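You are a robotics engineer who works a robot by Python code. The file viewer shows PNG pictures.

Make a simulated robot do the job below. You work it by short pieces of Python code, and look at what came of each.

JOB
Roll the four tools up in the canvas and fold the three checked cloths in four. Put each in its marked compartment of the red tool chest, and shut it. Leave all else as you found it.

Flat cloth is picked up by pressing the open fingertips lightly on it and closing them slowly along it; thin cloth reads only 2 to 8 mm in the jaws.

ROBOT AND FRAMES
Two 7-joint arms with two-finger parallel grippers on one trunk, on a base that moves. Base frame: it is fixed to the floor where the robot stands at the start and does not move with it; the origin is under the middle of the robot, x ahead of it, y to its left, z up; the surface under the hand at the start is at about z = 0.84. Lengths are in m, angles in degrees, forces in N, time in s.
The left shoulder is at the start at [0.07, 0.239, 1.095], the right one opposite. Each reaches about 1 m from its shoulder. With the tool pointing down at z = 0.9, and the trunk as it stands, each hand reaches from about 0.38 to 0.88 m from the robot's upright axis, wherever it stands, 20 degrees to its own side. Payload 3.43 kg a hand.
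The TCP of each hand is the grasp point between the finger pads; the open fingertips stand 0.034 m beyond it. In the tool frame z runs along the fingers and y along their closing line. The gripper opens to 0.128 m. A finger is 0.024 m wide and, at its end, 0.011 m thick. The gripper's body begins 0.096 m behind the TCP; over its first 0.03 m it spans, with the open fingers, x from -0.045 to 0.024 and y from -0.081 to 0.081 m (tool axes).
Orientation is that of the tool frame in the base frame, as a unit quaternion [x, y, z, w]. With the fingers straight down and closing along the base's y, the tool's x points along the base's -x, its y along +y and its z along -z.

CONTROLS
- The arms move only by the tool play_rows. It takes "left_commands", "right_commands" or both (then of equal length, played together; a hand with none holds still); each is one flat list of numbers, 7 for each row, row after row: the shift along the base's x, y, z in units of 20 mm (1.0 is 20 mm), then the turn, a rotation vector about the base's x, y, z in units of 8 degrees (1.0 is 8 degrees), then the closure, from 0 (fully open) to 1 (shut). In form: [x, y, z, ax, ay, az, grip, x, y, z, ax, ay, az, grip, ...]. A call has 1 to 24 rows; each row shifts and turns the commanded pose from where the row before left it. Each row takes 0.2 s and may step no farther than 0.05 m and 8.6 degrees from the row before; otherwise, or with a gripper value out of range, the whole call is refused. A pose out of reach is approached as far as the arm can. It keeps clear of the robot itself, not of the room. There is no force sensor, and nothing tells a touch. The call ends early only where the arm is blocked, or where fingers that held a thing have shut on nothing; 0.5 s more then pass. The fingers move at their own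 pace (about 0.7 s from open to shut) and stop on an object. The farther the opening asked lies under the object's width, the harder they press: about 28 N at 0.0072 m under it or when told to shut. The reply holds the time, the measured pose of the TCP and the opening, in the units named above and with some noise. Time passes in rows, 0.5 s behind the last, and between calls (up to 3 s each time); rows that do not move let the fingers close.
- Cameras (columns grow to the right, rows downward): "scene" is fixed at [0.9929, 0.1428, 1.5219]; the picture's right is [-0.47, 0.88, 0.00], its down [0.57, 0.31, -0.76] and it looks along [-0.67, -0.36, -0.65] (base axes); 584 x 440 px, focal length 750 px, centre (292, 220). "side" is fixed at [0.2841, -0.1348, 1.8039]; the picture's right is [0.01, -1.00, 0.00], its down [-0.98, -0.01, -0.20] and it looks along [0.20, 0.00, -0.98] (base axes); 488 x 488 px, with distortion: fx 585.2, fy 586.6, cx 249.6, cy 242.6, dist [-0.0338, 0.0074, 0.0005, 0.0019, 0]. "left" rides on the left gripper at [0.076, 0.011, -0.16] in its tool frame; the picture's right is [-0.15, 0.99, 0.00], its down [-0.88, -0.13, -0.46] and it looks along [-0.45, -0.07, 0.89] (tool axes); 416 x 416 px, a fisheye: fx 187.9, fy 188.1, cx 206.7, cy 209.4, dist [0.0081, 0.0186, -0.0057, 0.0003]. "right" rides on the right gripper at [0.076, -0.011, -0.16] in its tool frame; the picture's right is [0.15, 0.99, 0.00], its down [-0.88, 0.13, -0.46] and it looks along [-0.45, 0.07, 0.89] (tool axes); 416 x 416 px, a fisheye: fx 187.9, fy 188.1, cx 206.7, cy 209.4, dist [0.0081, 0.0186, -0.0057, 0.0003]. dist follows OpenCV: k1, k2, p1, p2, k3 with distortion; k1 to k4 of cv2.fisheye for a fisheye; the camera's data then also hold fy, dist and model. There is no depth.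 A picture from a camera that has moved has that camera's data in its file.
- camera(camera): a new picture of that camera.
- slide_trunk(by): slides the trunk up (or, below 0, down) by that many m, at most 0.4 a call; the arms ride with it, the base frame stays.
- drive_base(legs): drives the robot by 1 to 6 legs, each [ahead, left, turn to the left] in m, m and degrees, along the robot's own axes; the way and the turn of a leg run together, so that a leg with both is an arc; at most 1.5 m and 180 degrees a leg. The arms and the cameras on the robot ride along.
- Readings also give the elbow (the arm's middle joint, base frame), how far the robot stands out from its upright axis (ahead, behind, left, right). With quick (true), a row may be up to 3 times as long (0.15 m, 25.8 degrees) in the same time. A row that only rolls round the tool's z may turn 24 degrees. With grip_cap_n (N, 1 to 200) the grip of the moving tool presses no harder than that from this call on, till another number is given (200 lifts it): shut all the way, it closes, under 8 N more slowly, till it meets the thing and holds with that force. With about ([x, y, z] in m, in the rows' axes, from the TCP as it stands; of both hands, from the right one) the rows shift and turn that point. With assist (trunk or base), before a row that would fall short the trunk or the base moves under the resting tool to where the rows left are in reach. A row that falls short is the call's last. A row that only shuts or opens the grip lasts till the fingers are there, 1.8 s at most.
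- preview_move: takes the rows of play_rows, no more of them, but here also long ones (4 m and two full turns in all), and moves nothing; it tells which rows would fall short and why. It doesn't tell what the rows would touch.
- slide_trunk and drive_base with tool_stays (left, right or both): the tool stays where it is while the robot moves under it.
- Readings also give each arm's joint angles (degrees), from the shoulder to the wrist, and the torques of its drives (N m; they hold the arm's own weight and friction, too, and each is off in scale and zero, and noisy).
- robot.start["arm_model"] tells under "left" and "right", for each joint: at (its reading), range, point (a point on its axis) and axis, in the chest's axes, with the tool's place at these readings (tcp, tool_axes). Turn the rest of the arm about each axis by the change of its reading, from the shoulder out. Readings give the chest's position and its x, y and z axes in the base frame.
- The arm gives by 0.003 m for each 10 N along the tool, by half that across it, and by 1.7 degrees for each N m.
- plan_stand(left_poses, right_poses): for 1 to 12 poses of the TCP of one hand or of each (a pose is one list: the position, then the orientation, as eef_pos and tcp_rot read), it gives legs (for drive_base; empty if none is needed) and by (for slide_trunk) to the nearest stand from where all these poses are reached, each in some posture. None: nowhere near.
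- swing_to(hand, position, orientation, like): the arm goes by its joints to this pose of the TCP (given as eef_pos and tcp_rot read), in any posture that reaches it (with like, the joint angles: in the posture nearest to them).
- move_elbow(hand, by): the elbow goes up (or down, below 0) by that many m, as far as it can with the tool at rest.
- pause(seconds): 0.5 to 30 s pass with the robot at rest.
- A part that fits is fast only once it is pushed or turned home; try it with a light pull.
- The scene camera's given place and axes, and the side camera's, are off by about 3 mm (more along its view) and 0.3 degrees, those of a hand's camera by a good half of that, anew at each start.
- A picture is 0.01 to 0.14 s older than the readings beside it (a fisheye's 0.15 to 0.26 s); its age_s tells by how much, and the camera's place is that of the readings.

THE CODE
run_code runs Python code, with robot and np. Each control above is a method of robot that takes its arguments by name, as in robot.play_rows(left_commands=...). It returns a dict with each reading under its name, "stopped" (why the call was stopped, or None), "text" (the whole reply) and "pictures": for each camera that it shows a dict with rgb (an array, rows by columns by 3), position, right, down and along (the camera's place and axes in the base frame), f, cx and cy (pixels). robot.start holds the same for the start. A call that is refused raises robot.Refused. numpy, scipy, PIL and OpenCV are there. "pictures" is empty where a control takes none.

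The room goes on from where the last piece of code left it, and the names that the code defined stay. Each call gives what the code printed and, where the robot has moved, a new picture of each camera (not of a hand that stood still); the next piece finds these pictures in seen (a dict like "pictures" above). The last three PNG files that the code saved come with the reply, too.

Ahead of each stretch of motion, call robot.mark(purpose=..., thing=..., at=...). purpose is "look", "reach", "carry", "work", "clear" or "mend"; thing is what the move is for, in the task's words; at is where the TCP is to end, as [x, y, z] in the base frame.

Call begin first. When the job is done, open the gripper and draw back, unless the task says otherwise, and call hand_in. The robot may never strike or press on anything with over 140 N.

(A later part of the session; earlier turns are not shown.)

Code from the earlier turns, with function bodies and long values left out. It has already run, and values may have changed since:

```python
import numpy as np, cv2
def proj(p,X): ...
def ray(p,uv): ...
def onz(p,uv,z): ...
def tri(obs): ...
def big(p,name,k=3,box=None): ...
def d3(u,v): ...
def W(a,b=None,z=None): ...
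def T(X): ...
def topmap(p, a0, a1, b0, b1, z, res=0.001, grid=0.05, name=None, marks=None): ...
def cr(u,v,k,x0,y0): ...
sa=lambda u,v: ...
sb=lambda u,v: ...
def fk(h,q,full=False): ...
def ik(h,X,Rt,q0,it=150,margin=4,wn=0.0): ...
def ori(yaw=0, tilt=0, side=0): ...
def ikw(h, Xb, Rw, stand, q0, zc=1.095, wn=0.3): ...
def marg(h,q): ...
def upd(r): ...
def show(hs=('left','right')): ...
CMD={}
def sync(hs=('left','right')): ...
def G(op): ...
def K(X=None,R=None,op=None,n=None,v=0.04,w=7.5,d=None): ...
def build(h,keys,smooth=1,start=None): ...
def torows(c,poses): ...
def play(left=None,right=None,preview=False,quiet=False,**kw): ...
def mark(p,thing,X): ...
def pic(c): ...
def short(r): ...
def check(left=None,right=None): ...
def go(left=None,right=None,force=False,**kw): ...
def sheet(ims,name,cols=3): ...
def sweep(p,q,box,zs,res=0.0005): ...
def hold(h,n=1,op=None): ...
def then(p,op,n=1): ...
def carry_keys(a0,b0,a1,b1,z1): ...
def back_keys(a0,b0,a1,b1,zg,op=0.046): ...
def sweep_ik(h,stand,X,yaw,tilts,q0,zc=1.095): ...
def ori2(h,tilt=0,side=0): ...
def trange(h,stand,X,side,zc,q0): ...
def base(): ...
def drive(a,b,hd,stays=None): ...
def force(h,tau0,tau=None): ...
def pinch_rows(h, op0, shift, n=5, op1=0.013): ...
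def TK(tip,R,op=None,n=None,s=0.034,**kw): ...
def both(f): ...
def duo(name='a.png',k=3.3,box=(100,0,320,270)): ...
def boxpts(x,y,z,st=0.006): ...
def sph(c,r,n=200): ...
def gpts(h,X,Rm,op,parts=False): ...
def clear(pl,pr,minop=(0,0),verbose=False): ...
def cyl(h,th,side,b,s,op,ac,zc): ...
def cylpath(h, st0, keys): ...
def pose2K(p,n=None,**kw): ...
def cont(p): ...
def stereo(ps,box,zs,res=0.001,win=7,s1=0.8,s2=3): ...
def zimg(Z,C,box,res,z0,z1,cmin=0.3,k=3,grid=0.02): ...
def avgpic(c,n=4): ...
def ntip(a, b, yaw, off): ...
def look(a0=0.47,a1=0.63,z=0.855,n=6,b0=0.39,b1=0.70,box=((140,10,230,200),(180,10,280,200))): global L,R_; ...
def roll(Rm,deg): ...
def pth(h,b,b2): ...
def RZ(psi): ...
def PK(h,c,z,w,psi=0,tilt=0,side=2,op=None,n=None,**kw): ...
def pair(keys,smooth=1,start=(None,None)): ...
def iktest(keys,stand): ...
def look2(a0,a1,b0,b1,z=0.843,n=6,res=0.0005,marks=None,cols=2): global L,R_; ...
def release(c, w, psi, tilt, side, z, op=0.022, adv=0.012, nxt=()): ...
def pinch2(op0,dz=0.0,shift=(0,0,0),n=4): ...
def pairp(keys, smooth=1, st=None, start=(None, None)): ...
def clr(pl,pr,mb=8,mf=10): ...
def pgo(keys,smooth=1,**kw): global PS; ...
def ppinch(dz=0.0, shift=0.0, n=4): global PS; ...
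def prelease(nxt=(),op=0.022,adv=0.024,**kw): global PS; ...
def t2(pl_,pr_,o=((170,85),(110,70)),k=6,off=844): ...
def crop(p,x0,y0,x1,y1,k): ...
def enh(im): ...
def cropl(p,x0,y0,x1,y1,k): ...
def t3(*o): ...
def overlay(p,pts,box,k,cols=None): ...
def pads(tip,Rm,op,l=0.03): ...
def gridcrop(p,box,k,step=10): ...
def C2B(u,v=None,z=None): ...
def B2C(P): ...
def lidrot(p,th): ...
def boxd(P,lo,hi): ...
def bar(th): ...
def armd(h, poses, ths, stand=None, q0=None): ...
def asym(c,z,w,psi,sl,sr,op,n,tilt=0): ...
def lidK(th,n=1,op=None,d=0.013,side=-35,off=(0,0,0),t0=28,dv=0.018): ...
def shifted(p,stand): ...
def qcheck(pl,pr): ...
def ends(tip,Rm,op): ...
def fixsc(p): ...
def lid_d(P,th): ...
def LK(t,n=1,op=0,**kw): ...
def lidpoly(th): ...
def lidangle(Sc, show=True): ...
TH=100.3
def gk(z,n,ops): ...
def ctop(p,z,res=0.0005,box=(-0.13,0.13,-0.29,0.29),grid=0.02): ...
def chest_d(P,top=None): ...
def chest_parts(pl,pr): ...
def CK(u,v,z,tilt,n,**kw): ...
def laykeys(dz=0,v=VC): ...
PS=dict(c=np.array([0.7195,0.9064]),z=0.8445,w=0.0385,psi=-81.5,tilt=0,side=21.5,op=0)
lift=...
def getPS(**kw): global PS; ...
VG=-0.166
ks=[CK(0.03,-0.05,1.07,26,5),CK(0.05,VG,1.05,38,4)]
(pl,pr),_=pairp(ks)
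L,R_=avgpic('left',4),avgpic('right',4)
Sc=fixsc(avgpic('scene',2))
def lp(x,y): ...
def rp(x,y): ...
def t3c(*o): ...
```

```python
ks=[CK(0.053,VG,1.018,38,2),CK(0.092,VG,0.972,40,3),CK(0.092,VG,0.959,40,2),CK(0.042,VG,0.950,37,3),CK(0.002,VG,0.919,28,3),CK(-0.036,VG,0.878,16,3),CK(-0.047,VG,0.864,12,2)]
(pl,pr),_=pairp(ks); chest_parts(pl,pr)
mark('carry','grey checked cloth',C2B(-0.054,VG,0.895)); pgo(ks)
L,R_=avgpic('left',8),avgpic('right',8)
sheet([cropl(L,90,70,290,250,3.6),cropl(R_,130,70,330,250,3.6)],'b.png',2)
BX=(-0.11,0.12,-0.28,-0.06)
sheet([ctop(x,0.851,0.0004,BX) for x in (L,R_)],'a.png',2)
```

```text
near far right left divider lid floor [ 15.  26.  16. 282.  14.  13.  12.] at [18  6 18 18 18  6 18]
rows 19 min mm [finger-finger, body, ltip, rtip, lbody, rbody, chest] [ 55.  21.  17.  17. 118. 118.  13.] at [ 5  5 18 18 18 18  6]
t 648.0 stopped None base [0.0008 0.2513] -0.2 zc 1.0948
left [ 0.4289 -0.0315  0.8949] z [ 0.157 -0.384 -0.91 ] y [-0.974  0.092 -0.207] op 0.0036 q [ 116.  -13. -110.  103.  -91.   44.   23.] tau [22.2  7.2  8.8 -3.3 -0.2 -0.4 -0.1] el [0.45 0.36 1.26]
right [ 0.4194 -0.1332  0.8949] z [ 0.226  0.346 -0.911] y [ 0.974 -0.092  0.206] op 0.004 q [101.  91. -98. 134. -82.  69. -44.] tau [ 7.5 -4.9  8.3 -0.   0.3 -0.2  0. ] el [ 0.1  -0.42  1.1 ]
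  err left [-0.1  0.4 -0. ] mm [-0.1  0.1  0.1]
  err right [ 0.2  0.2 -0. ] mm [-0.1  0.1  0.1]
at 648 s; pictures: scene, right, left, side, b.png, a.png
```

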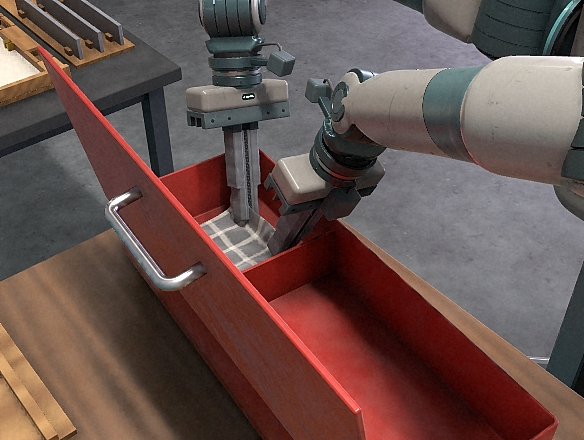

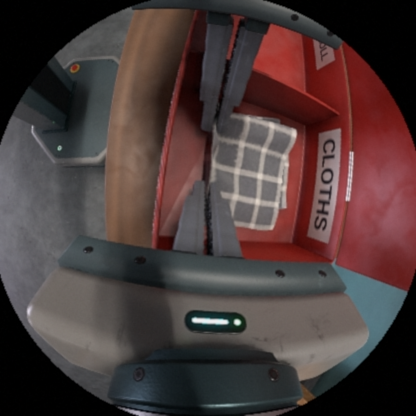

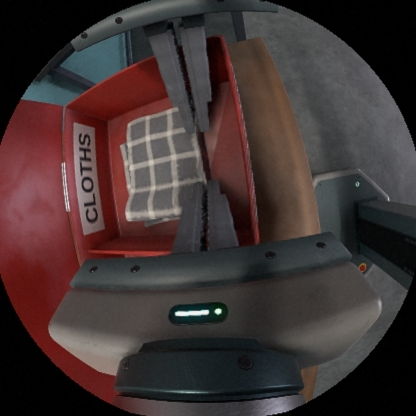

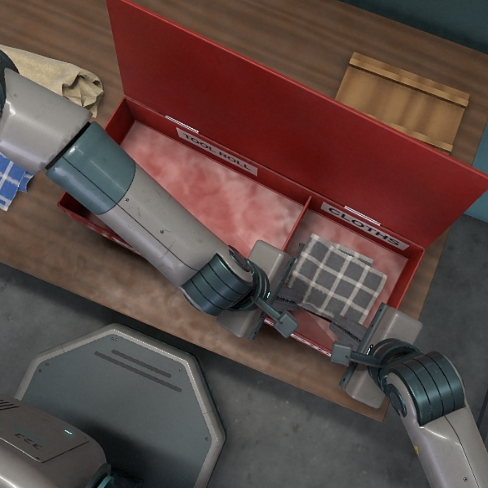

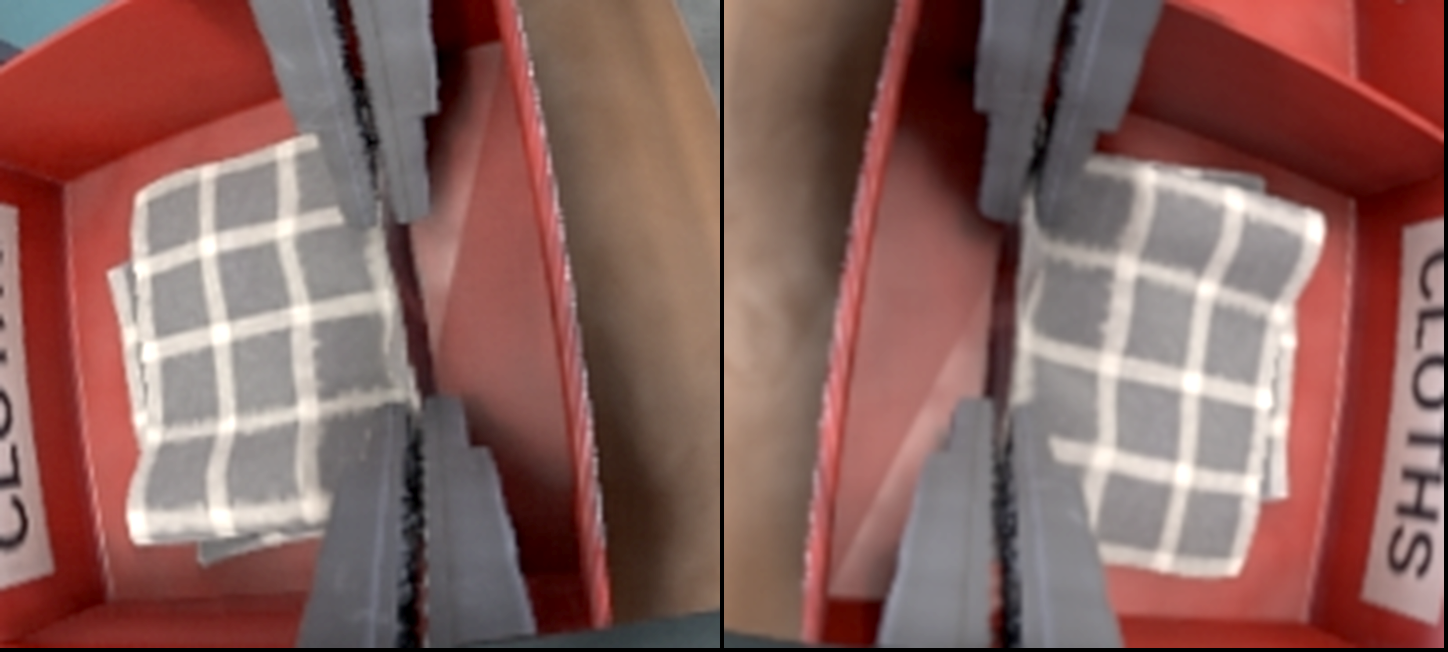

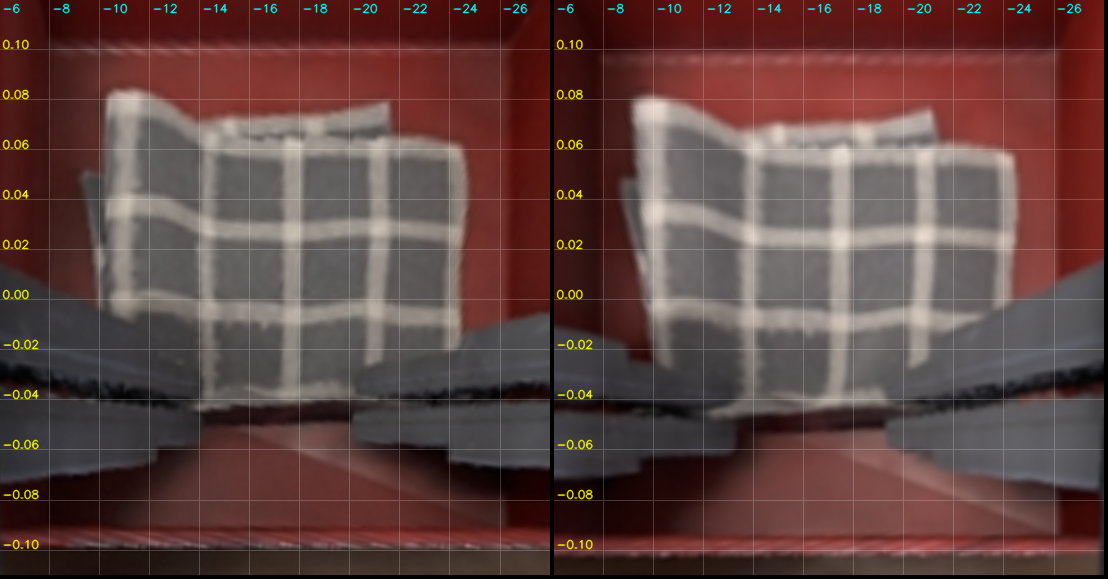

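```python
def crelease(v,dz=0,nxt=(),u0=-0.047):
    global PS
    a,st=pairp([CK(u0-0.002,v,0.864+dz,9,3,op=0.02)],smooth=0)
    b,st=pairp([CK(-0.057,v,0.877+dz,3,2),CK(-0.06,v,0.905+dz,0,1),CK(-0.05,v,0.975,3,2)]+list(nxt),st=st,start=(cont(a[0]),cont(a[1])))
    pl,pr=a[0]+b[0],a[1]+b[1]; chest_parts(pl,pr); return pl,pr,st
pl,pr,st=crelease(VG); print(qcheck(pl,pr))
```

```text
near far right left divider lid floor [  7. 110.  16. 283.  14. 107.  11.] at [2 4 0 0 0 5 2]
OK
at 648 s; pictures: scene, side
```

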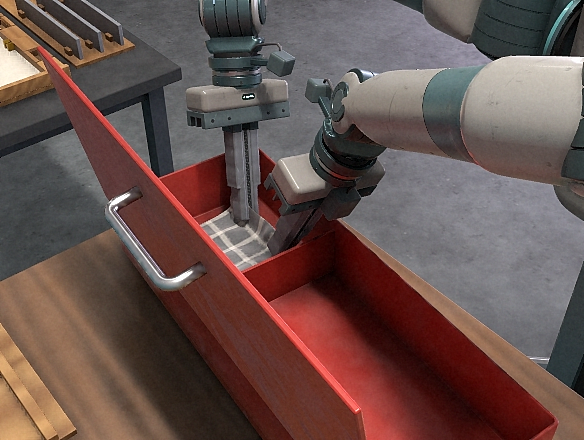

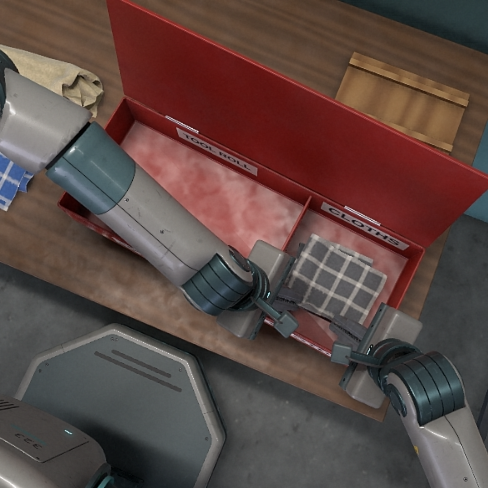

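```python
mark('clear','grey checked cloth',C2B(-0.05,VG,1.006)); go(pl,pr); PS=st
L,R_=avgpic('left',8),avgpic('right',8); Sc=fixsc(avgpic('scene',6)); S=avgpic('side',6)
sheet([ctop(x,0.852,0.0004,BX) for x in (L,R_,S)],'a.png',3)
sheet([crop(Sc,160,140,340,300,5)],'b.png',1)
```

```text
t 650.4 stopped None base [0.0008 0.2513] -0.2 zc 1.0964
left [ 0.4315 -0.0321  1.0063] z [ 0.012 -0.366 -0.931] y [-0.994  0.093 -0.05 ] op 0.0198 q [117.  -9. -96.  94. -69.  57.   5.] tau [24.6  8.   9.2 -4.6 -0.2 -0.6 -0.1] el [0.45 0.39 1.28]
right [ 0.4216 -0.1332  1.0063] z [ 0.087  0.363 -0.928] y [ 0.994 -0.096  0.056] op 0.0199 q [113.  84. -91. 125. -64.  88. -40.] tau [10.8 -7.7  8.9 -1.2  0.4 -0.1  0. ] el [ 0.14 -0.41  1.13]
  err left [ 0.6 -0.  -0.3] mm [0.2 0.1 0.2]
  err right [ 0.4  0.3 -0.3] mm [ 0.2 -0.2  0. ]
at 650 s; pictures: scene, right, left, side, a.png, b.png
```

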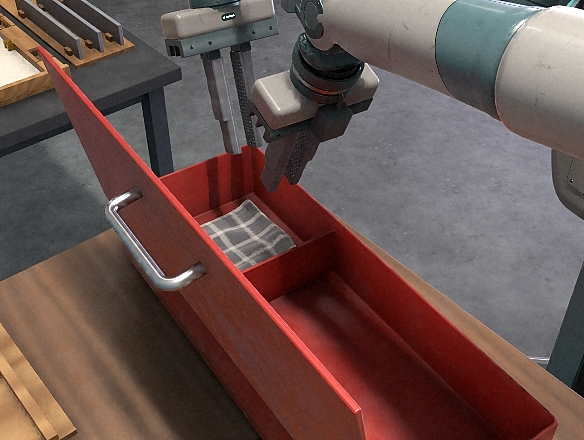

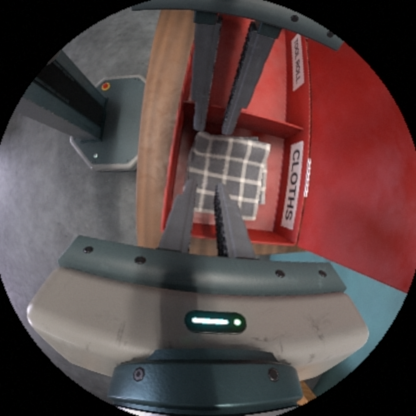

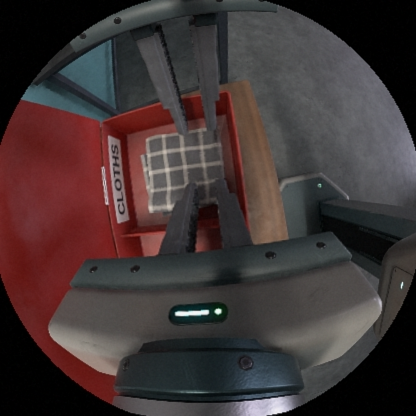

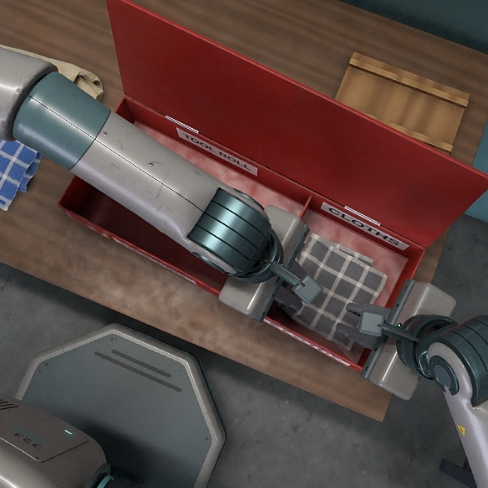

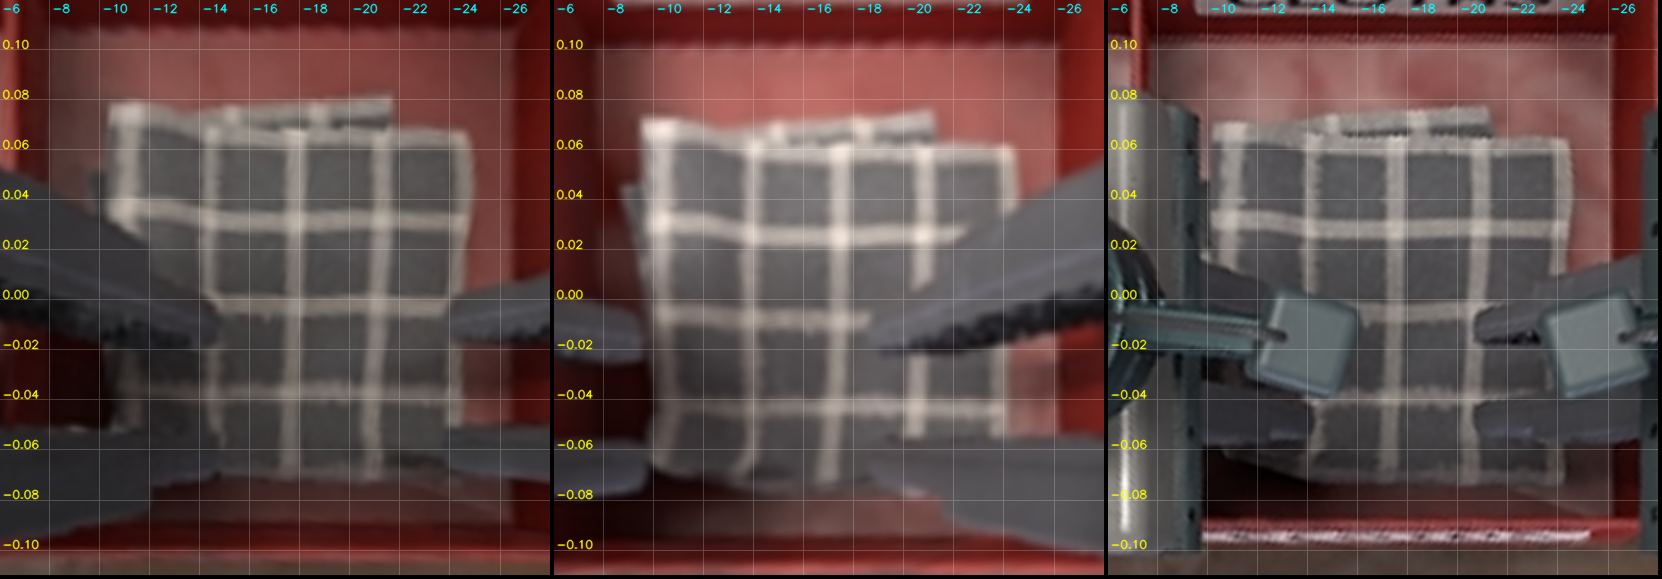

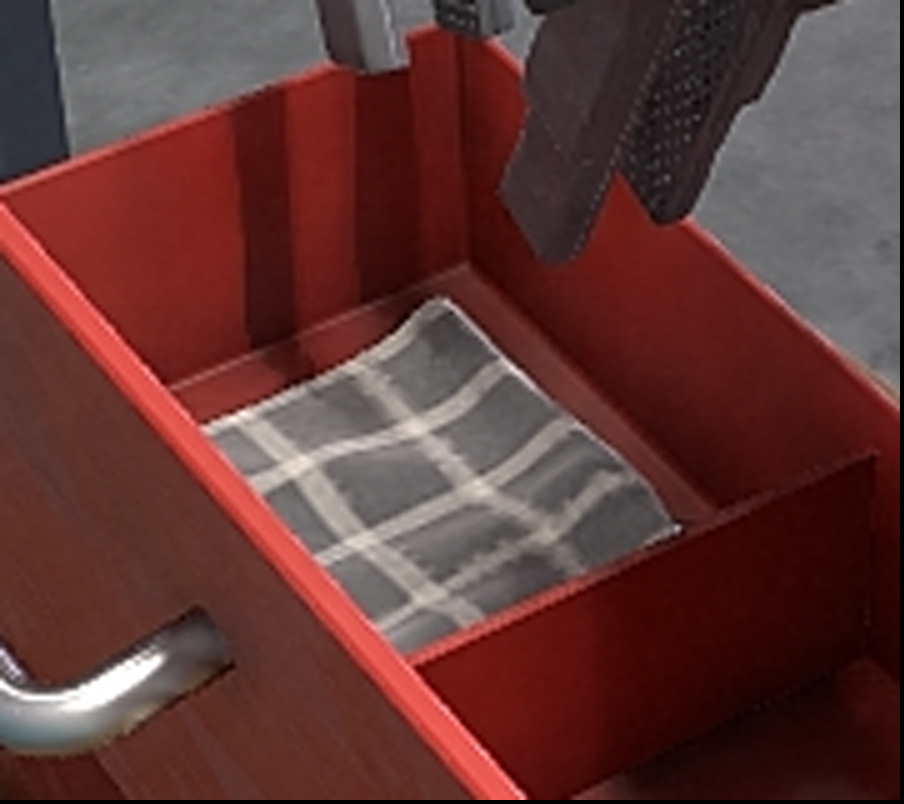

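```python
ks=[dict(c=(0.47,0.22),z=0.99,psi=-3,tilt=0,op=0.035,n=8),dict(c=(0.52,0.50),z=0.96,psi=0,w=0.041,side=20,op=0.045,n=7),dict(c=(0.525,0.53),z=0.895,op=0.05,n=3)]
(pl,pr),_=pairp(ks); chest_parts(pl,pr); print(armd('right',pr,[TH]*len(pr))[:,3].min(),armd('left',pl,[TH]*len(pr))[:,3].min())
mark('reach','blue checked cloth',(0.525,0.53,0.927)); pgo(ks)
L,R_=avgpic('left',12),avgpic('right',12); S=avgpic('side',6)
sheet([topmap(x,0.37,0.60,0.42,0.64,0.852,0.0004,0.02) for x in (L,R_,S)],'a.png',3)
sheet([cropl(L,150,70,320,240,4.2),cropl(R_,100,70,270,240,4.2)],'b.png',2)
```

```text
near far right left divider lid floor [46. 98. 77. 36. 61. 70. 46.] at [ 0 12  0 12  0 13 18]
88.57215019135822 152.94558499870487
rows 19 min mm [finger-finger, body, ltip, rtip, lbody, rbody, chest] [ 55.  15.  51.  51. 162. 162.  36.] at [ 7 15 18 18 18 18 12]
t 655.6 stopped None base [0.0008 0.2513] -0.2 zc 1.0947
left [0.5256 0.5834 0.9275] z [-0.002 -0.343 -0.939] y [-1.     0.002  0.001] op 0.0498 q [ 109.   68. -105.  113.  -68.   76.  -48.] tau [19.  -5.4  9.4 -1.4  0.3 -0.4 -0.2] el [0.26 0.87 1.15]
right [0.5257 0.4776 0.9277] z [-0.001  0.338 -0.941] y [1.    0.003 0.   ] op 0.0509 q [104.  -3. -99.  89. -75.  61.  -1.] tau [25.6  2.  10.1 -1.4  0.3 -0.2  0. ] el [0.49 0.06 1.19]
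  err left [0.6 0.8 0.6] mm [-0.1  0.1 -0.1]
  err right [0.7 0.2 0.8] mm [-0.3 -0.   0.2]
at 656 s; pictures: scene, right, left, side, a.png, b.png
```

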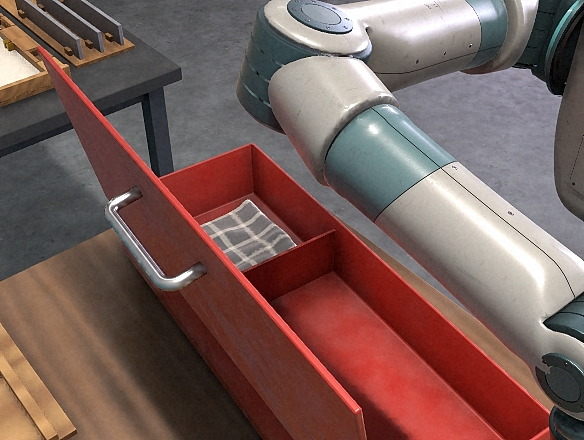

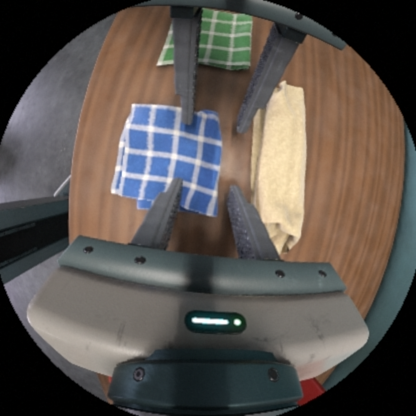

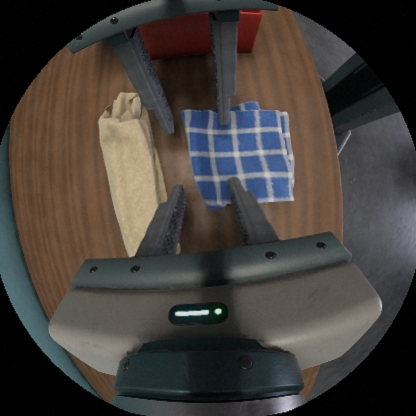

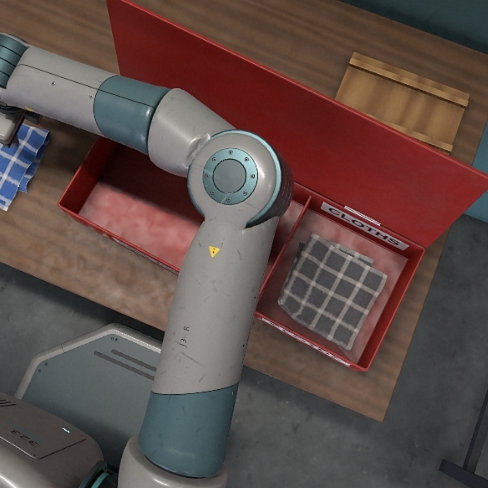

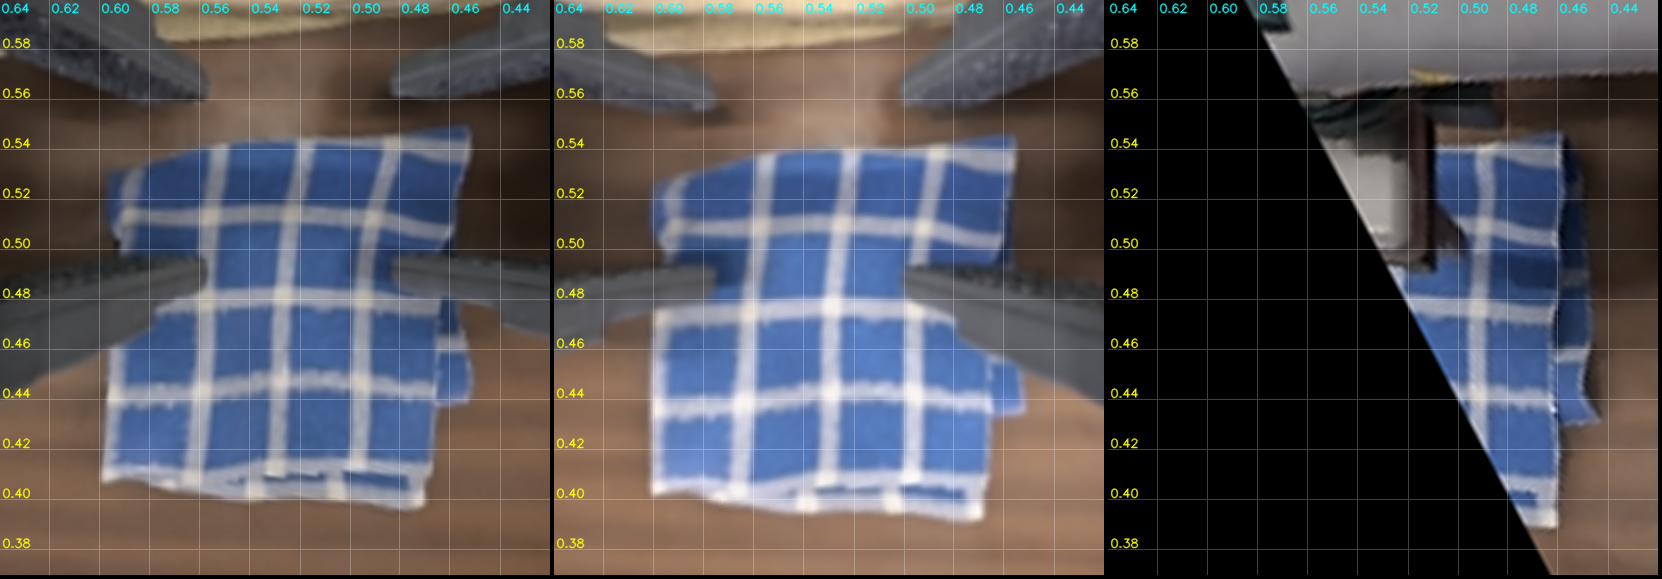

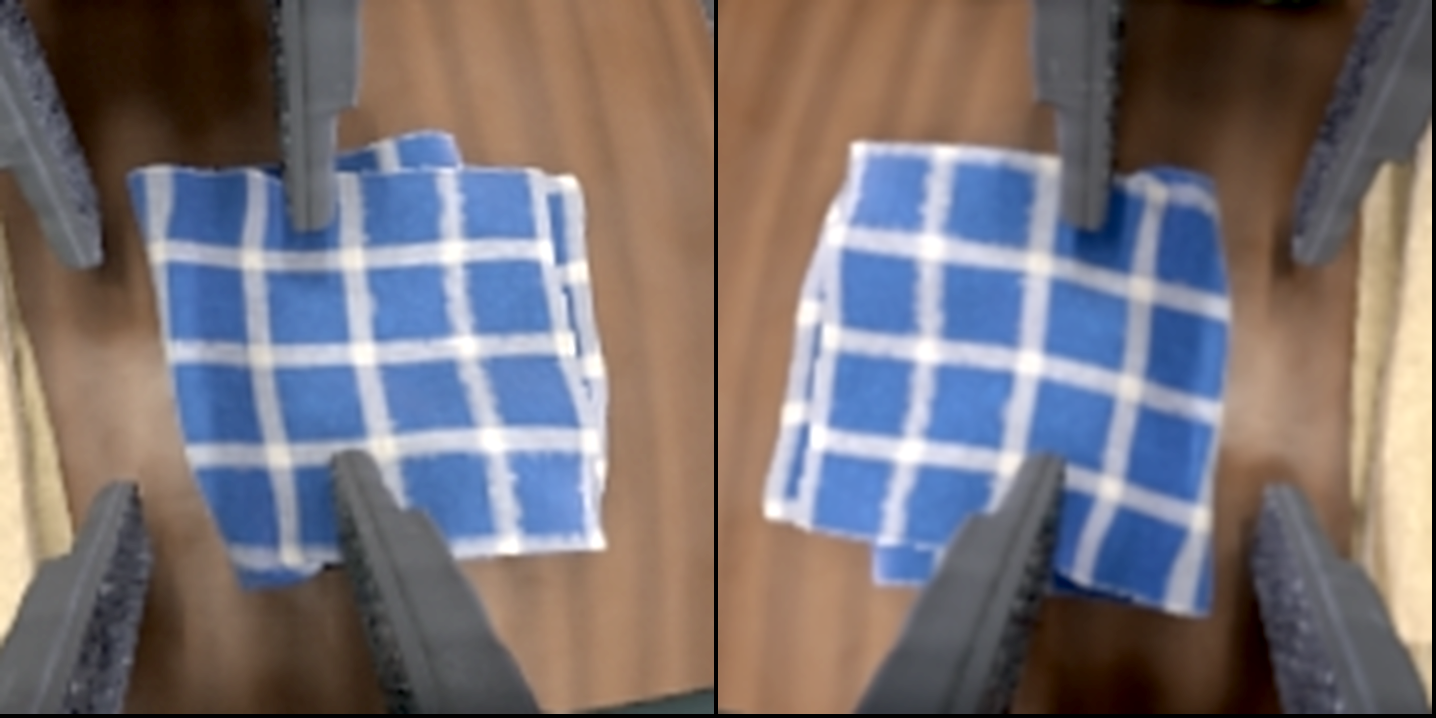

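```python
mark('reach','blue checked cloth',(0.5225,0.526,0.878))
pgo([dict(c=(0.5225,0.526),z=0.862,psi=5.5,op=0.044,n=3),dict(z=0.846,n=2)])
ppinch(n=7)
L,R_=avgpic('left',8),avgpic('right',8)
sheet([cropl(L,150,70,320,240,4.2),cropl(R_,100,70,270,240,4.2)],'b.png',2)
```

```text
rows 6 min mm [finger-finger, body, ltip, rtip, lbody, rbody, chest] [ 59.  15.   2.   2. 113. 113.  58.] at [2 1 5 5 5 5 5]
t 657.1 stopped None base [0.0009 0.2513] -0.2 zc 1.0949
left [0.5178 0.5793 0.8791] z [ 0.028 -0.342 -0.939] y [-0.995 -0.095  0.005] op 0.0458 q [ 105.   69. -107.  116.  -74.   69.  -41.] tau [16.9 -4.3  9.1  0.3  0.2 -0.4 -0.2] el [0.25 0.88 1.13]
right [0.5283 0.4742 0.8797] z [-0.034  0.339 -0.94 ] y [ 0.995  0.096 -0.002] op 0.0429 q [ 100.   -3. -100.   88.  -78.   60.   -8.] tau [24.2  1.   8.6 -1.2  0.2 -0.1 -0. ] el [0.49 0.06 1.16]
  err left [0.4 0.9 1.2] mm [-0.1  0.3 -0.1]
  err right [0.8 0.6 1.8] mm [-0.1  0.1 -0. ]
t 669.5 stopped None base [0.0008 0.2513] -0.2 zc 1.0948
left [0.5176 0.5793 0.8791] z [ 0.034 -0.345 -0.938] y [-0.995 -0.096 -0.001] op 0.0049 q [ 105.   70. -107.  117.  -74.   69.  -41.] tau [16.8 -3.7  9.  -1.3 -0.  -0.3 -0.1] el [0.25 0.88 1.13]
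right [0.5283 0.4738 0.8799] z [-0.031  0.344 -0.939] y [0.995 0.098 0.002] op 0.0049 q [ 100.   -3. -100.   88.  -78.   59.   -8.] tau [23.8  1.3  8.2 -0.5  0.4  0.3 -0. ] el [0.49 0.06 1.16]
  err left [0.1 0.9 1.2] mm [-0.3 -0.1 -0. ]
  err right [0.7 0.2 2. ] mm [ 0.2 -0.1  0.1]
at 670 s; pictures: scene, right, left, side, b.png
```

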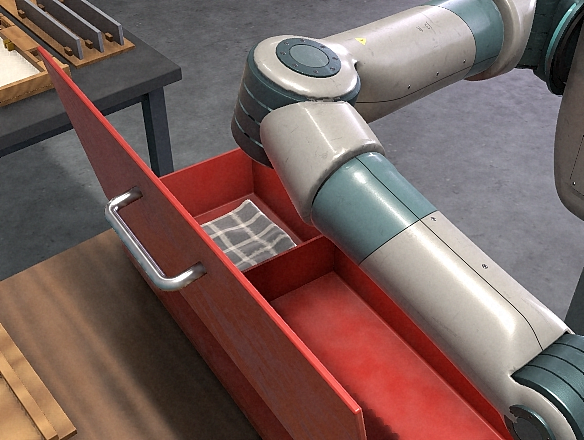

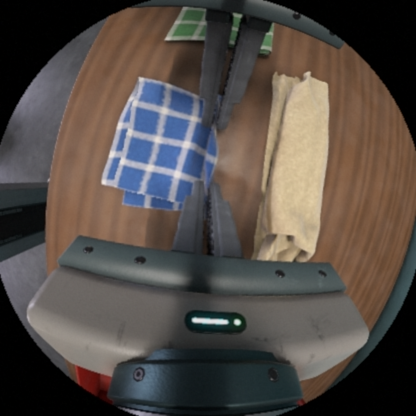

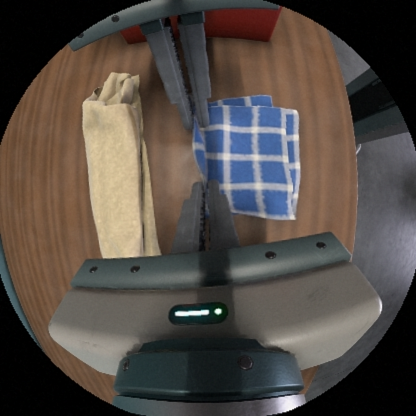

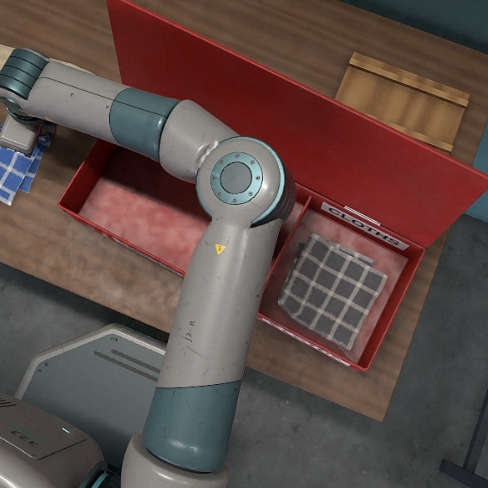

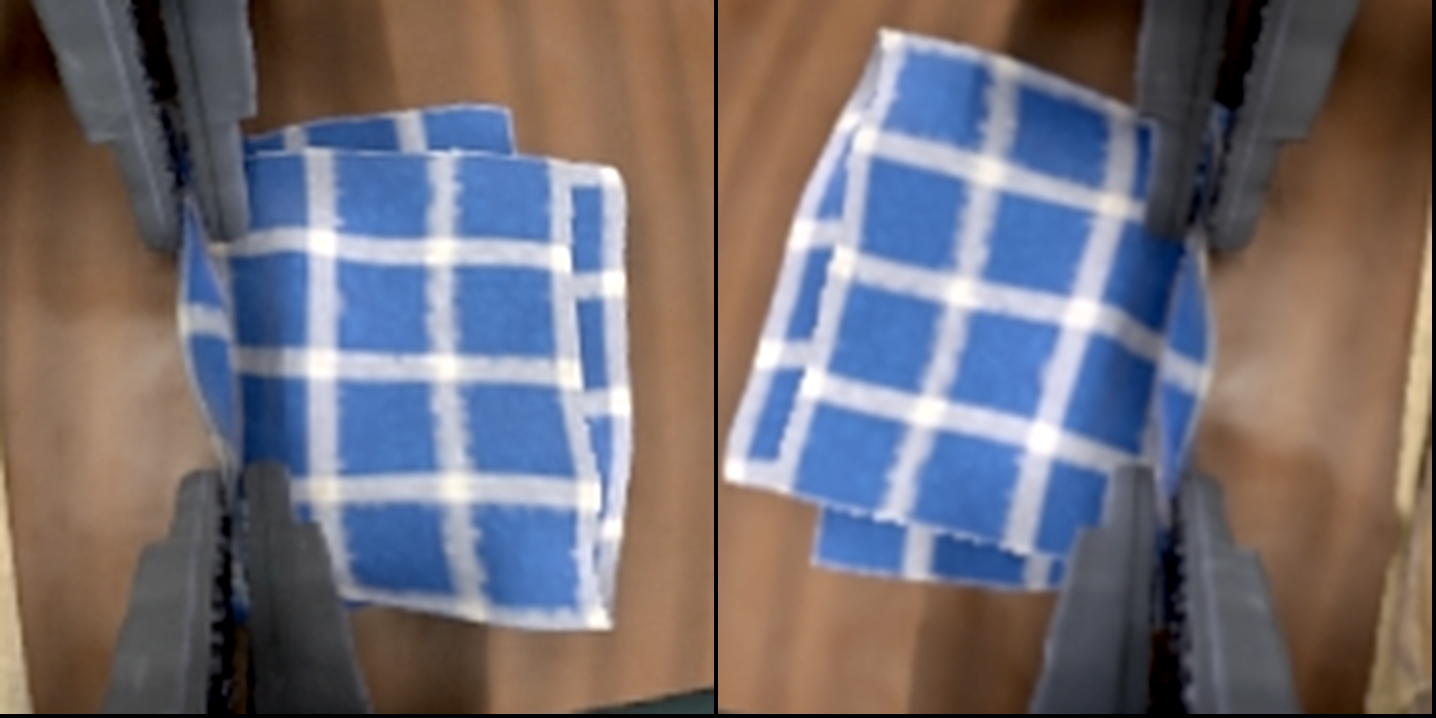

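```python
mark('carry','blue checked cloth',(0.50,0.526,0.96))
pgo([dict(c=(0.505,0.526),z=0.93,psi=3,tilt=5,n=4)])
L,R_=avgpic('left',8),avgpic('right',8)
sheet([cropl(L,150,70,320,240,4.2),cropl(R_,100,70,270,240,4.2)],'b.png',2)
```

```text
rows 5 min mm [finger-finger, body, ltip, rtip, lbody, rbody, chest] [ 59.  15.  12.  12. 123. 123.  62.] at [0 0 0 0 0 0 0]
t 671.0 stopped None base [0.0008 0.2513] -0.2 zc 1.0944
left [0.4993 0.5795 0.9625] z [ 0.1   -0.339 -0.936] y [-0.995 -0.054 -0.086] op 0.0042 q [ 114.   72. -103.  121.  -70.   76.  -40.] tau [15.7 -6.2  9.8 -2.2  0.1 -0.3 -0.1] el [0.23 0.89 1.15]
right [0.5053 0.4742 0.9623] z [ 0.061  0.343 -0.938] y [0.995 0.056 0.085] op 0.0046 q [109.  -2. -98.  94. -77.  61.   1.] tau [24.4  2.7  9.9 -2.9  0.2 -0.1  0. ] el [0.48 0.06 1.23]
  err left [-0.2  1.1  0.7] mm [-0.1  0.   0.1]
  err right [0.3 0.9 0.5] mm [-0.2  0.1  0.2]
at 671 s; pictures: scene, right, left, side, b.png
```

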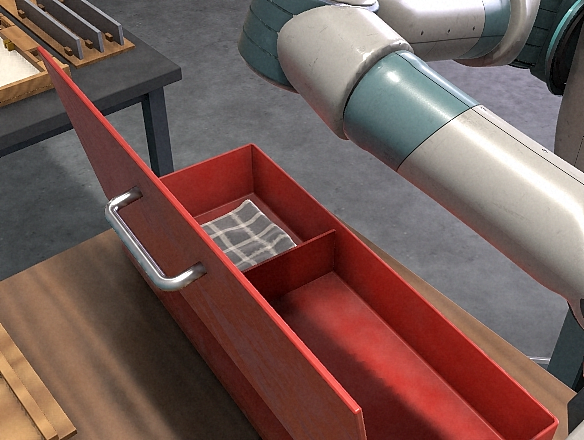

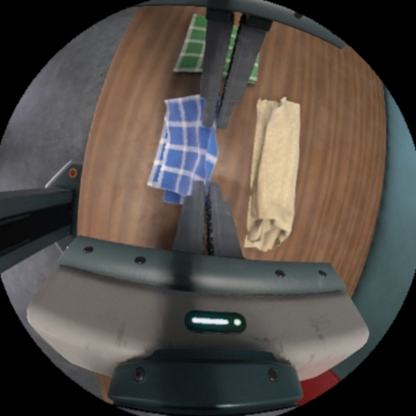

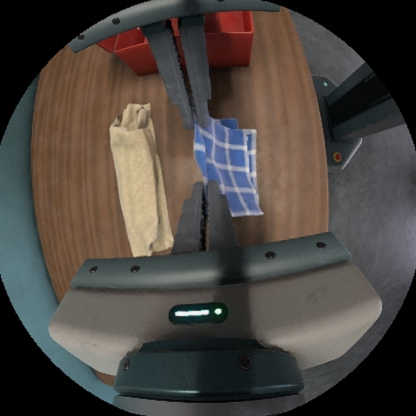

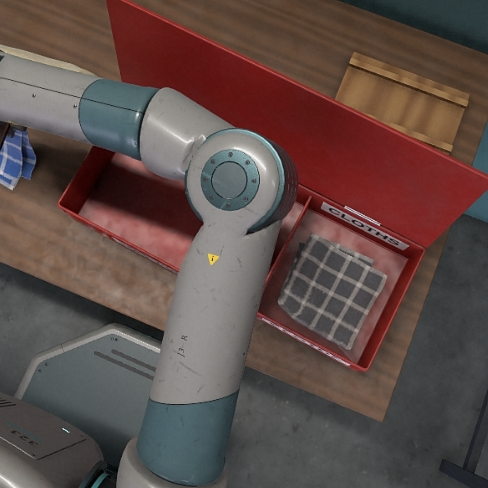

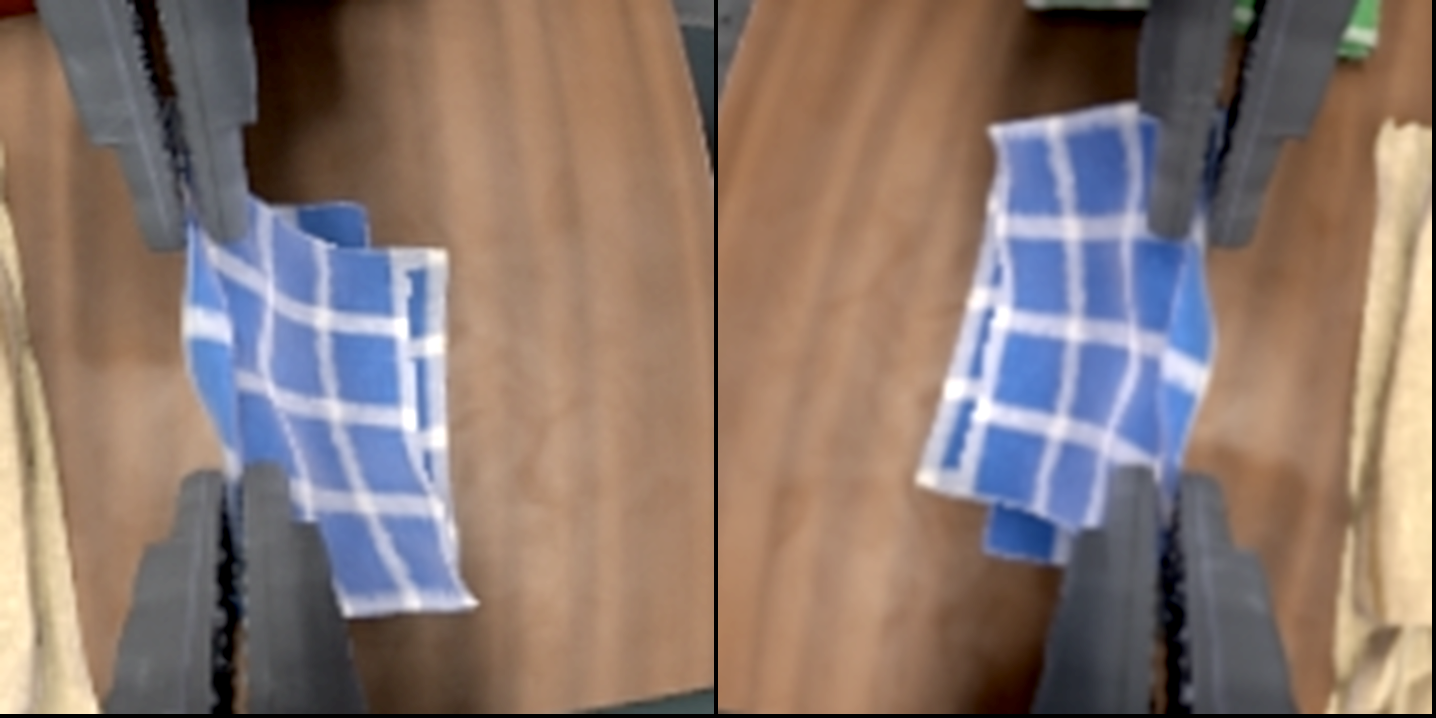

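```python
ks=[dict(c=(0.495,0.515),z=1.04,psi=0,tilt=10,n=4),dict(c=(0.495,0.42),z=1.085,psi=-3,tilt=14,n=3),CK(0.02,0.03,1.085,22,8)]
(pl,pr),_=pairp(ks); chest_parts(pl,pr)
mark('carry','blue checked cloth',C2B(0.01,0.03,1.115)); pgo(ks)
L,R_=avgpic('left',8),avgpic('right',8); Sc=fixsc(avgpic('scene',6))
sheet([cropl(L,150,70,320,240,4.2),cropl(R_,100,70,270,240,4.2)],'b.png',2)
c=proj(Sc,W(C2B(0.02,0.03,1.03))).astype(int); print(c)
sheet([gridcrop(Sc,(c[0]-100,max(0,c[1]-120),c[0]+100,c[1]+110),4,20)],'a.png',1)
```

```text
near far right left divider lid floor [130. 165. 282. 119. 172. 104.  94.] at [ 0  0 15  0 15 15  0]
rows 16 min mm [finger-finger, body, ltip, rtip, lbody, rbody, chest] [ 59.  15.  99.  99. 208. 208. 104.] at [ 5  4  0  0  0  0 15]
t 675.7 stopped None base [0.0008 0.2513] -0.2 zc 1.0949
left [0.5095 0.1599 1.115 ] z [ 0.315 -0.374 -0.872] y [-0.924  0.088 -0.372] op 0.004 q [126.  18. -94. 112. -77.  63.  -2.] tau [22.3  3.2  8.4 -4.6 -0.5 -0.3 -0.1] el [0.41 0.59 1.34]
right [0.4998 0.055  1.1145] z [ 0.382  0.305 -0.872] y [ 0.924 -0.09   0.373] op 0.0044 q [125.  55. -91. 128. -74.  76. -13.] tau [15.9 -7.6  8.  -3.8 -0.2 -0.2  0.1] el [ 0.29 -0.33  1.25]
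  err left [0.2 0.9 0.4] mm [0.  0.2 0. ]
  err right [ 0.6  0.8 -0.1] mm [-0.1  0.1 -0.1]
[307 242]
at 676 s; pictures: scene, right, left, side, b.png, a.png
```

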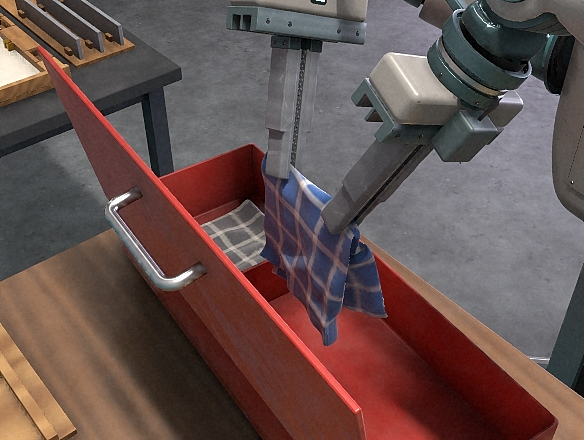

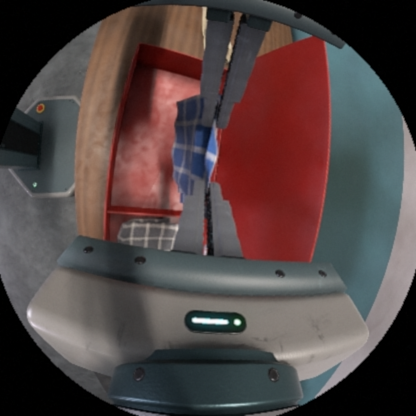

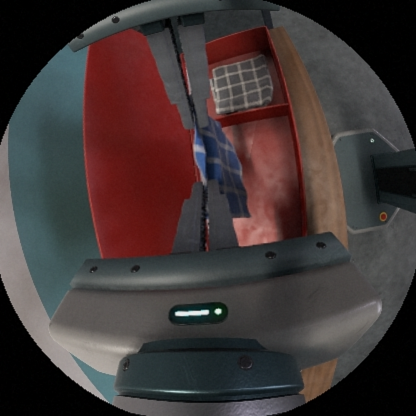

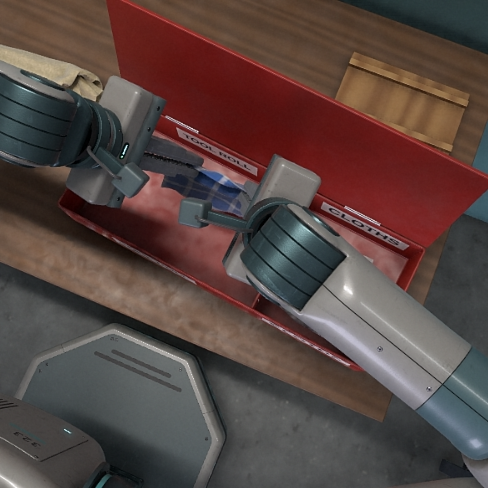

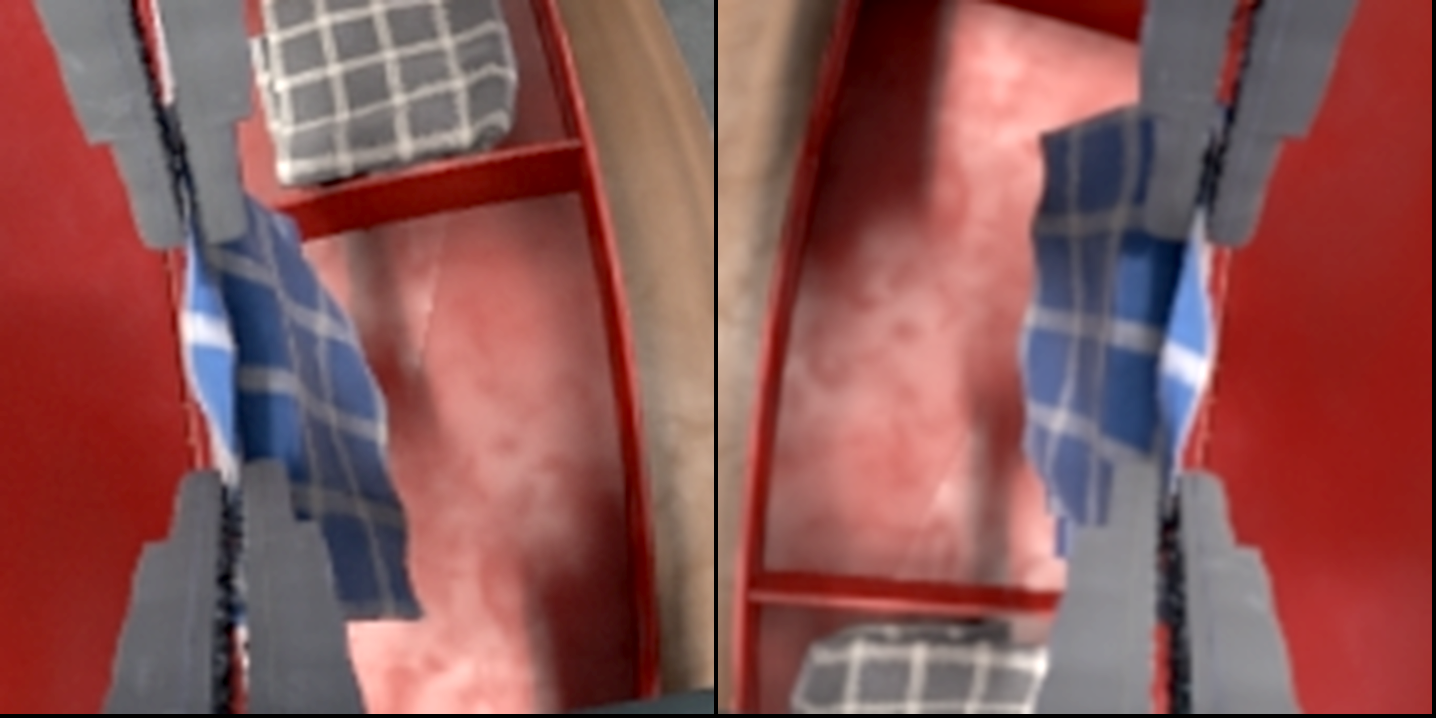

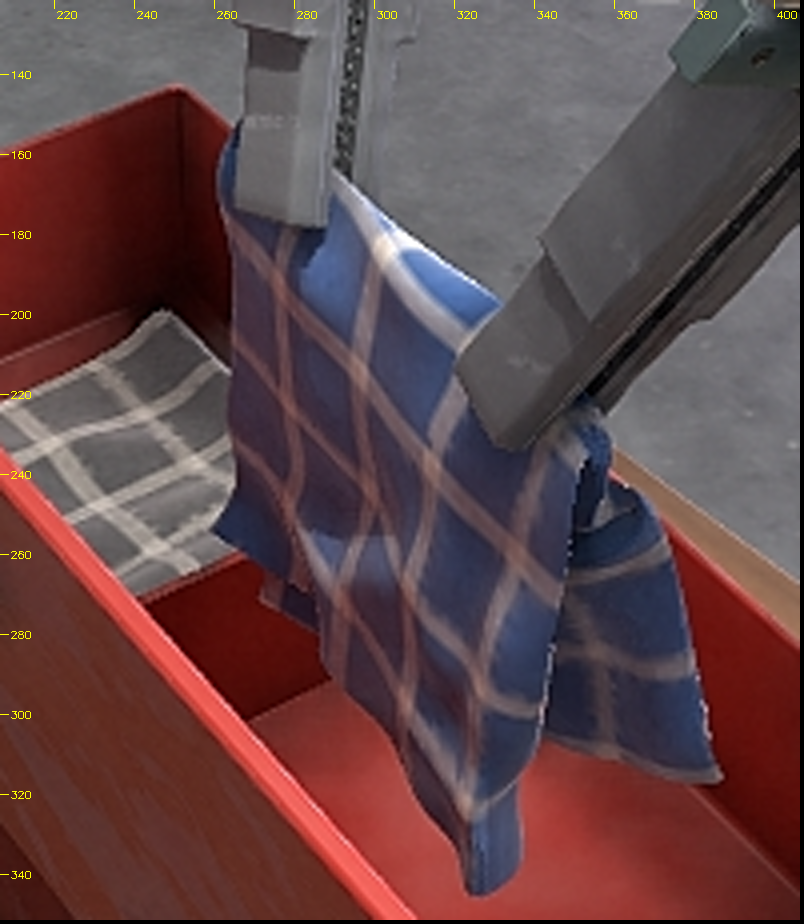

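```python
t3c((Sc,(386,315.5)),(L,(250.7,216.9)),(R_,(177.1,101.7)))
VB=-0.168
ks=[CK(0.05,VB,1.07,38,6)]
(pl,pr),_=pairp(ks); chest_parts(pl,pr)
mark('carry','blue checked cloth',C2B(0.03,VB,1.095)); pgo(ks)
L,R_=avgpic('left',6),avgpic('right',6); Sc=fixsc(avgpic('scene',4))
sheet([cropl(L,110,70,310,250,3.6),cropl(R_,110,70,310,250,3.6)],'b.png',2)
sheet([gridcrop(Sc,(130,70,270,260),4,20)],'a.png',1)
```

```text
[-0.0068  0.1212  0.9932] [0.0007, 0.0017, 0.0024]
near far right left divider lid floor [181. 140. 136. 245. 150.  73. 215.] at [0 6 6 0 5 6 6]
rows 7 min mm [finger-finger, body, ltip, rtip, lbody, rbody, chest] [ 59.  15. 220. 220. 273. 273.  73.] at [3 3 6 6 6 6 6]
t 677.8 stopped None base [0.0009 0.2513] -0.2 zc 1.0952
left [ 0.5123 -0.0396  1.0949] z [ 0.544 -0.393 -0.741] y [-0.785  0.074 -0.616] op 0.004 q [128. -10. -98.  97. -97.  59.  15.] tau [22.4  9.6  7.8 -5.6 -0.8 -0.4  0. ] el [0.4  0.38 1.35]
right [ 0.5029 -0.1443  1.095 ] z [ 0.612  0.283 -0.738] y [ 0.782 -0.075  0.619] op 0.0044 q [122.  85. -90. 129. -83.  73. -45.] tau [  9.2 -10.3   8.2  -2.   -0.2  -0.5  -0. ] el [ 0.13 -0.41  1.13]
  err left [-0.2  0.7 -0.3] mm [ 0.1 -0.   0.2]
  err right [ 0.4  0.7 -0.2] mm [-0.1 -0.2 -0.1]
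at 680 s; pictures: scene, right, left, side, b.png, a.png
```

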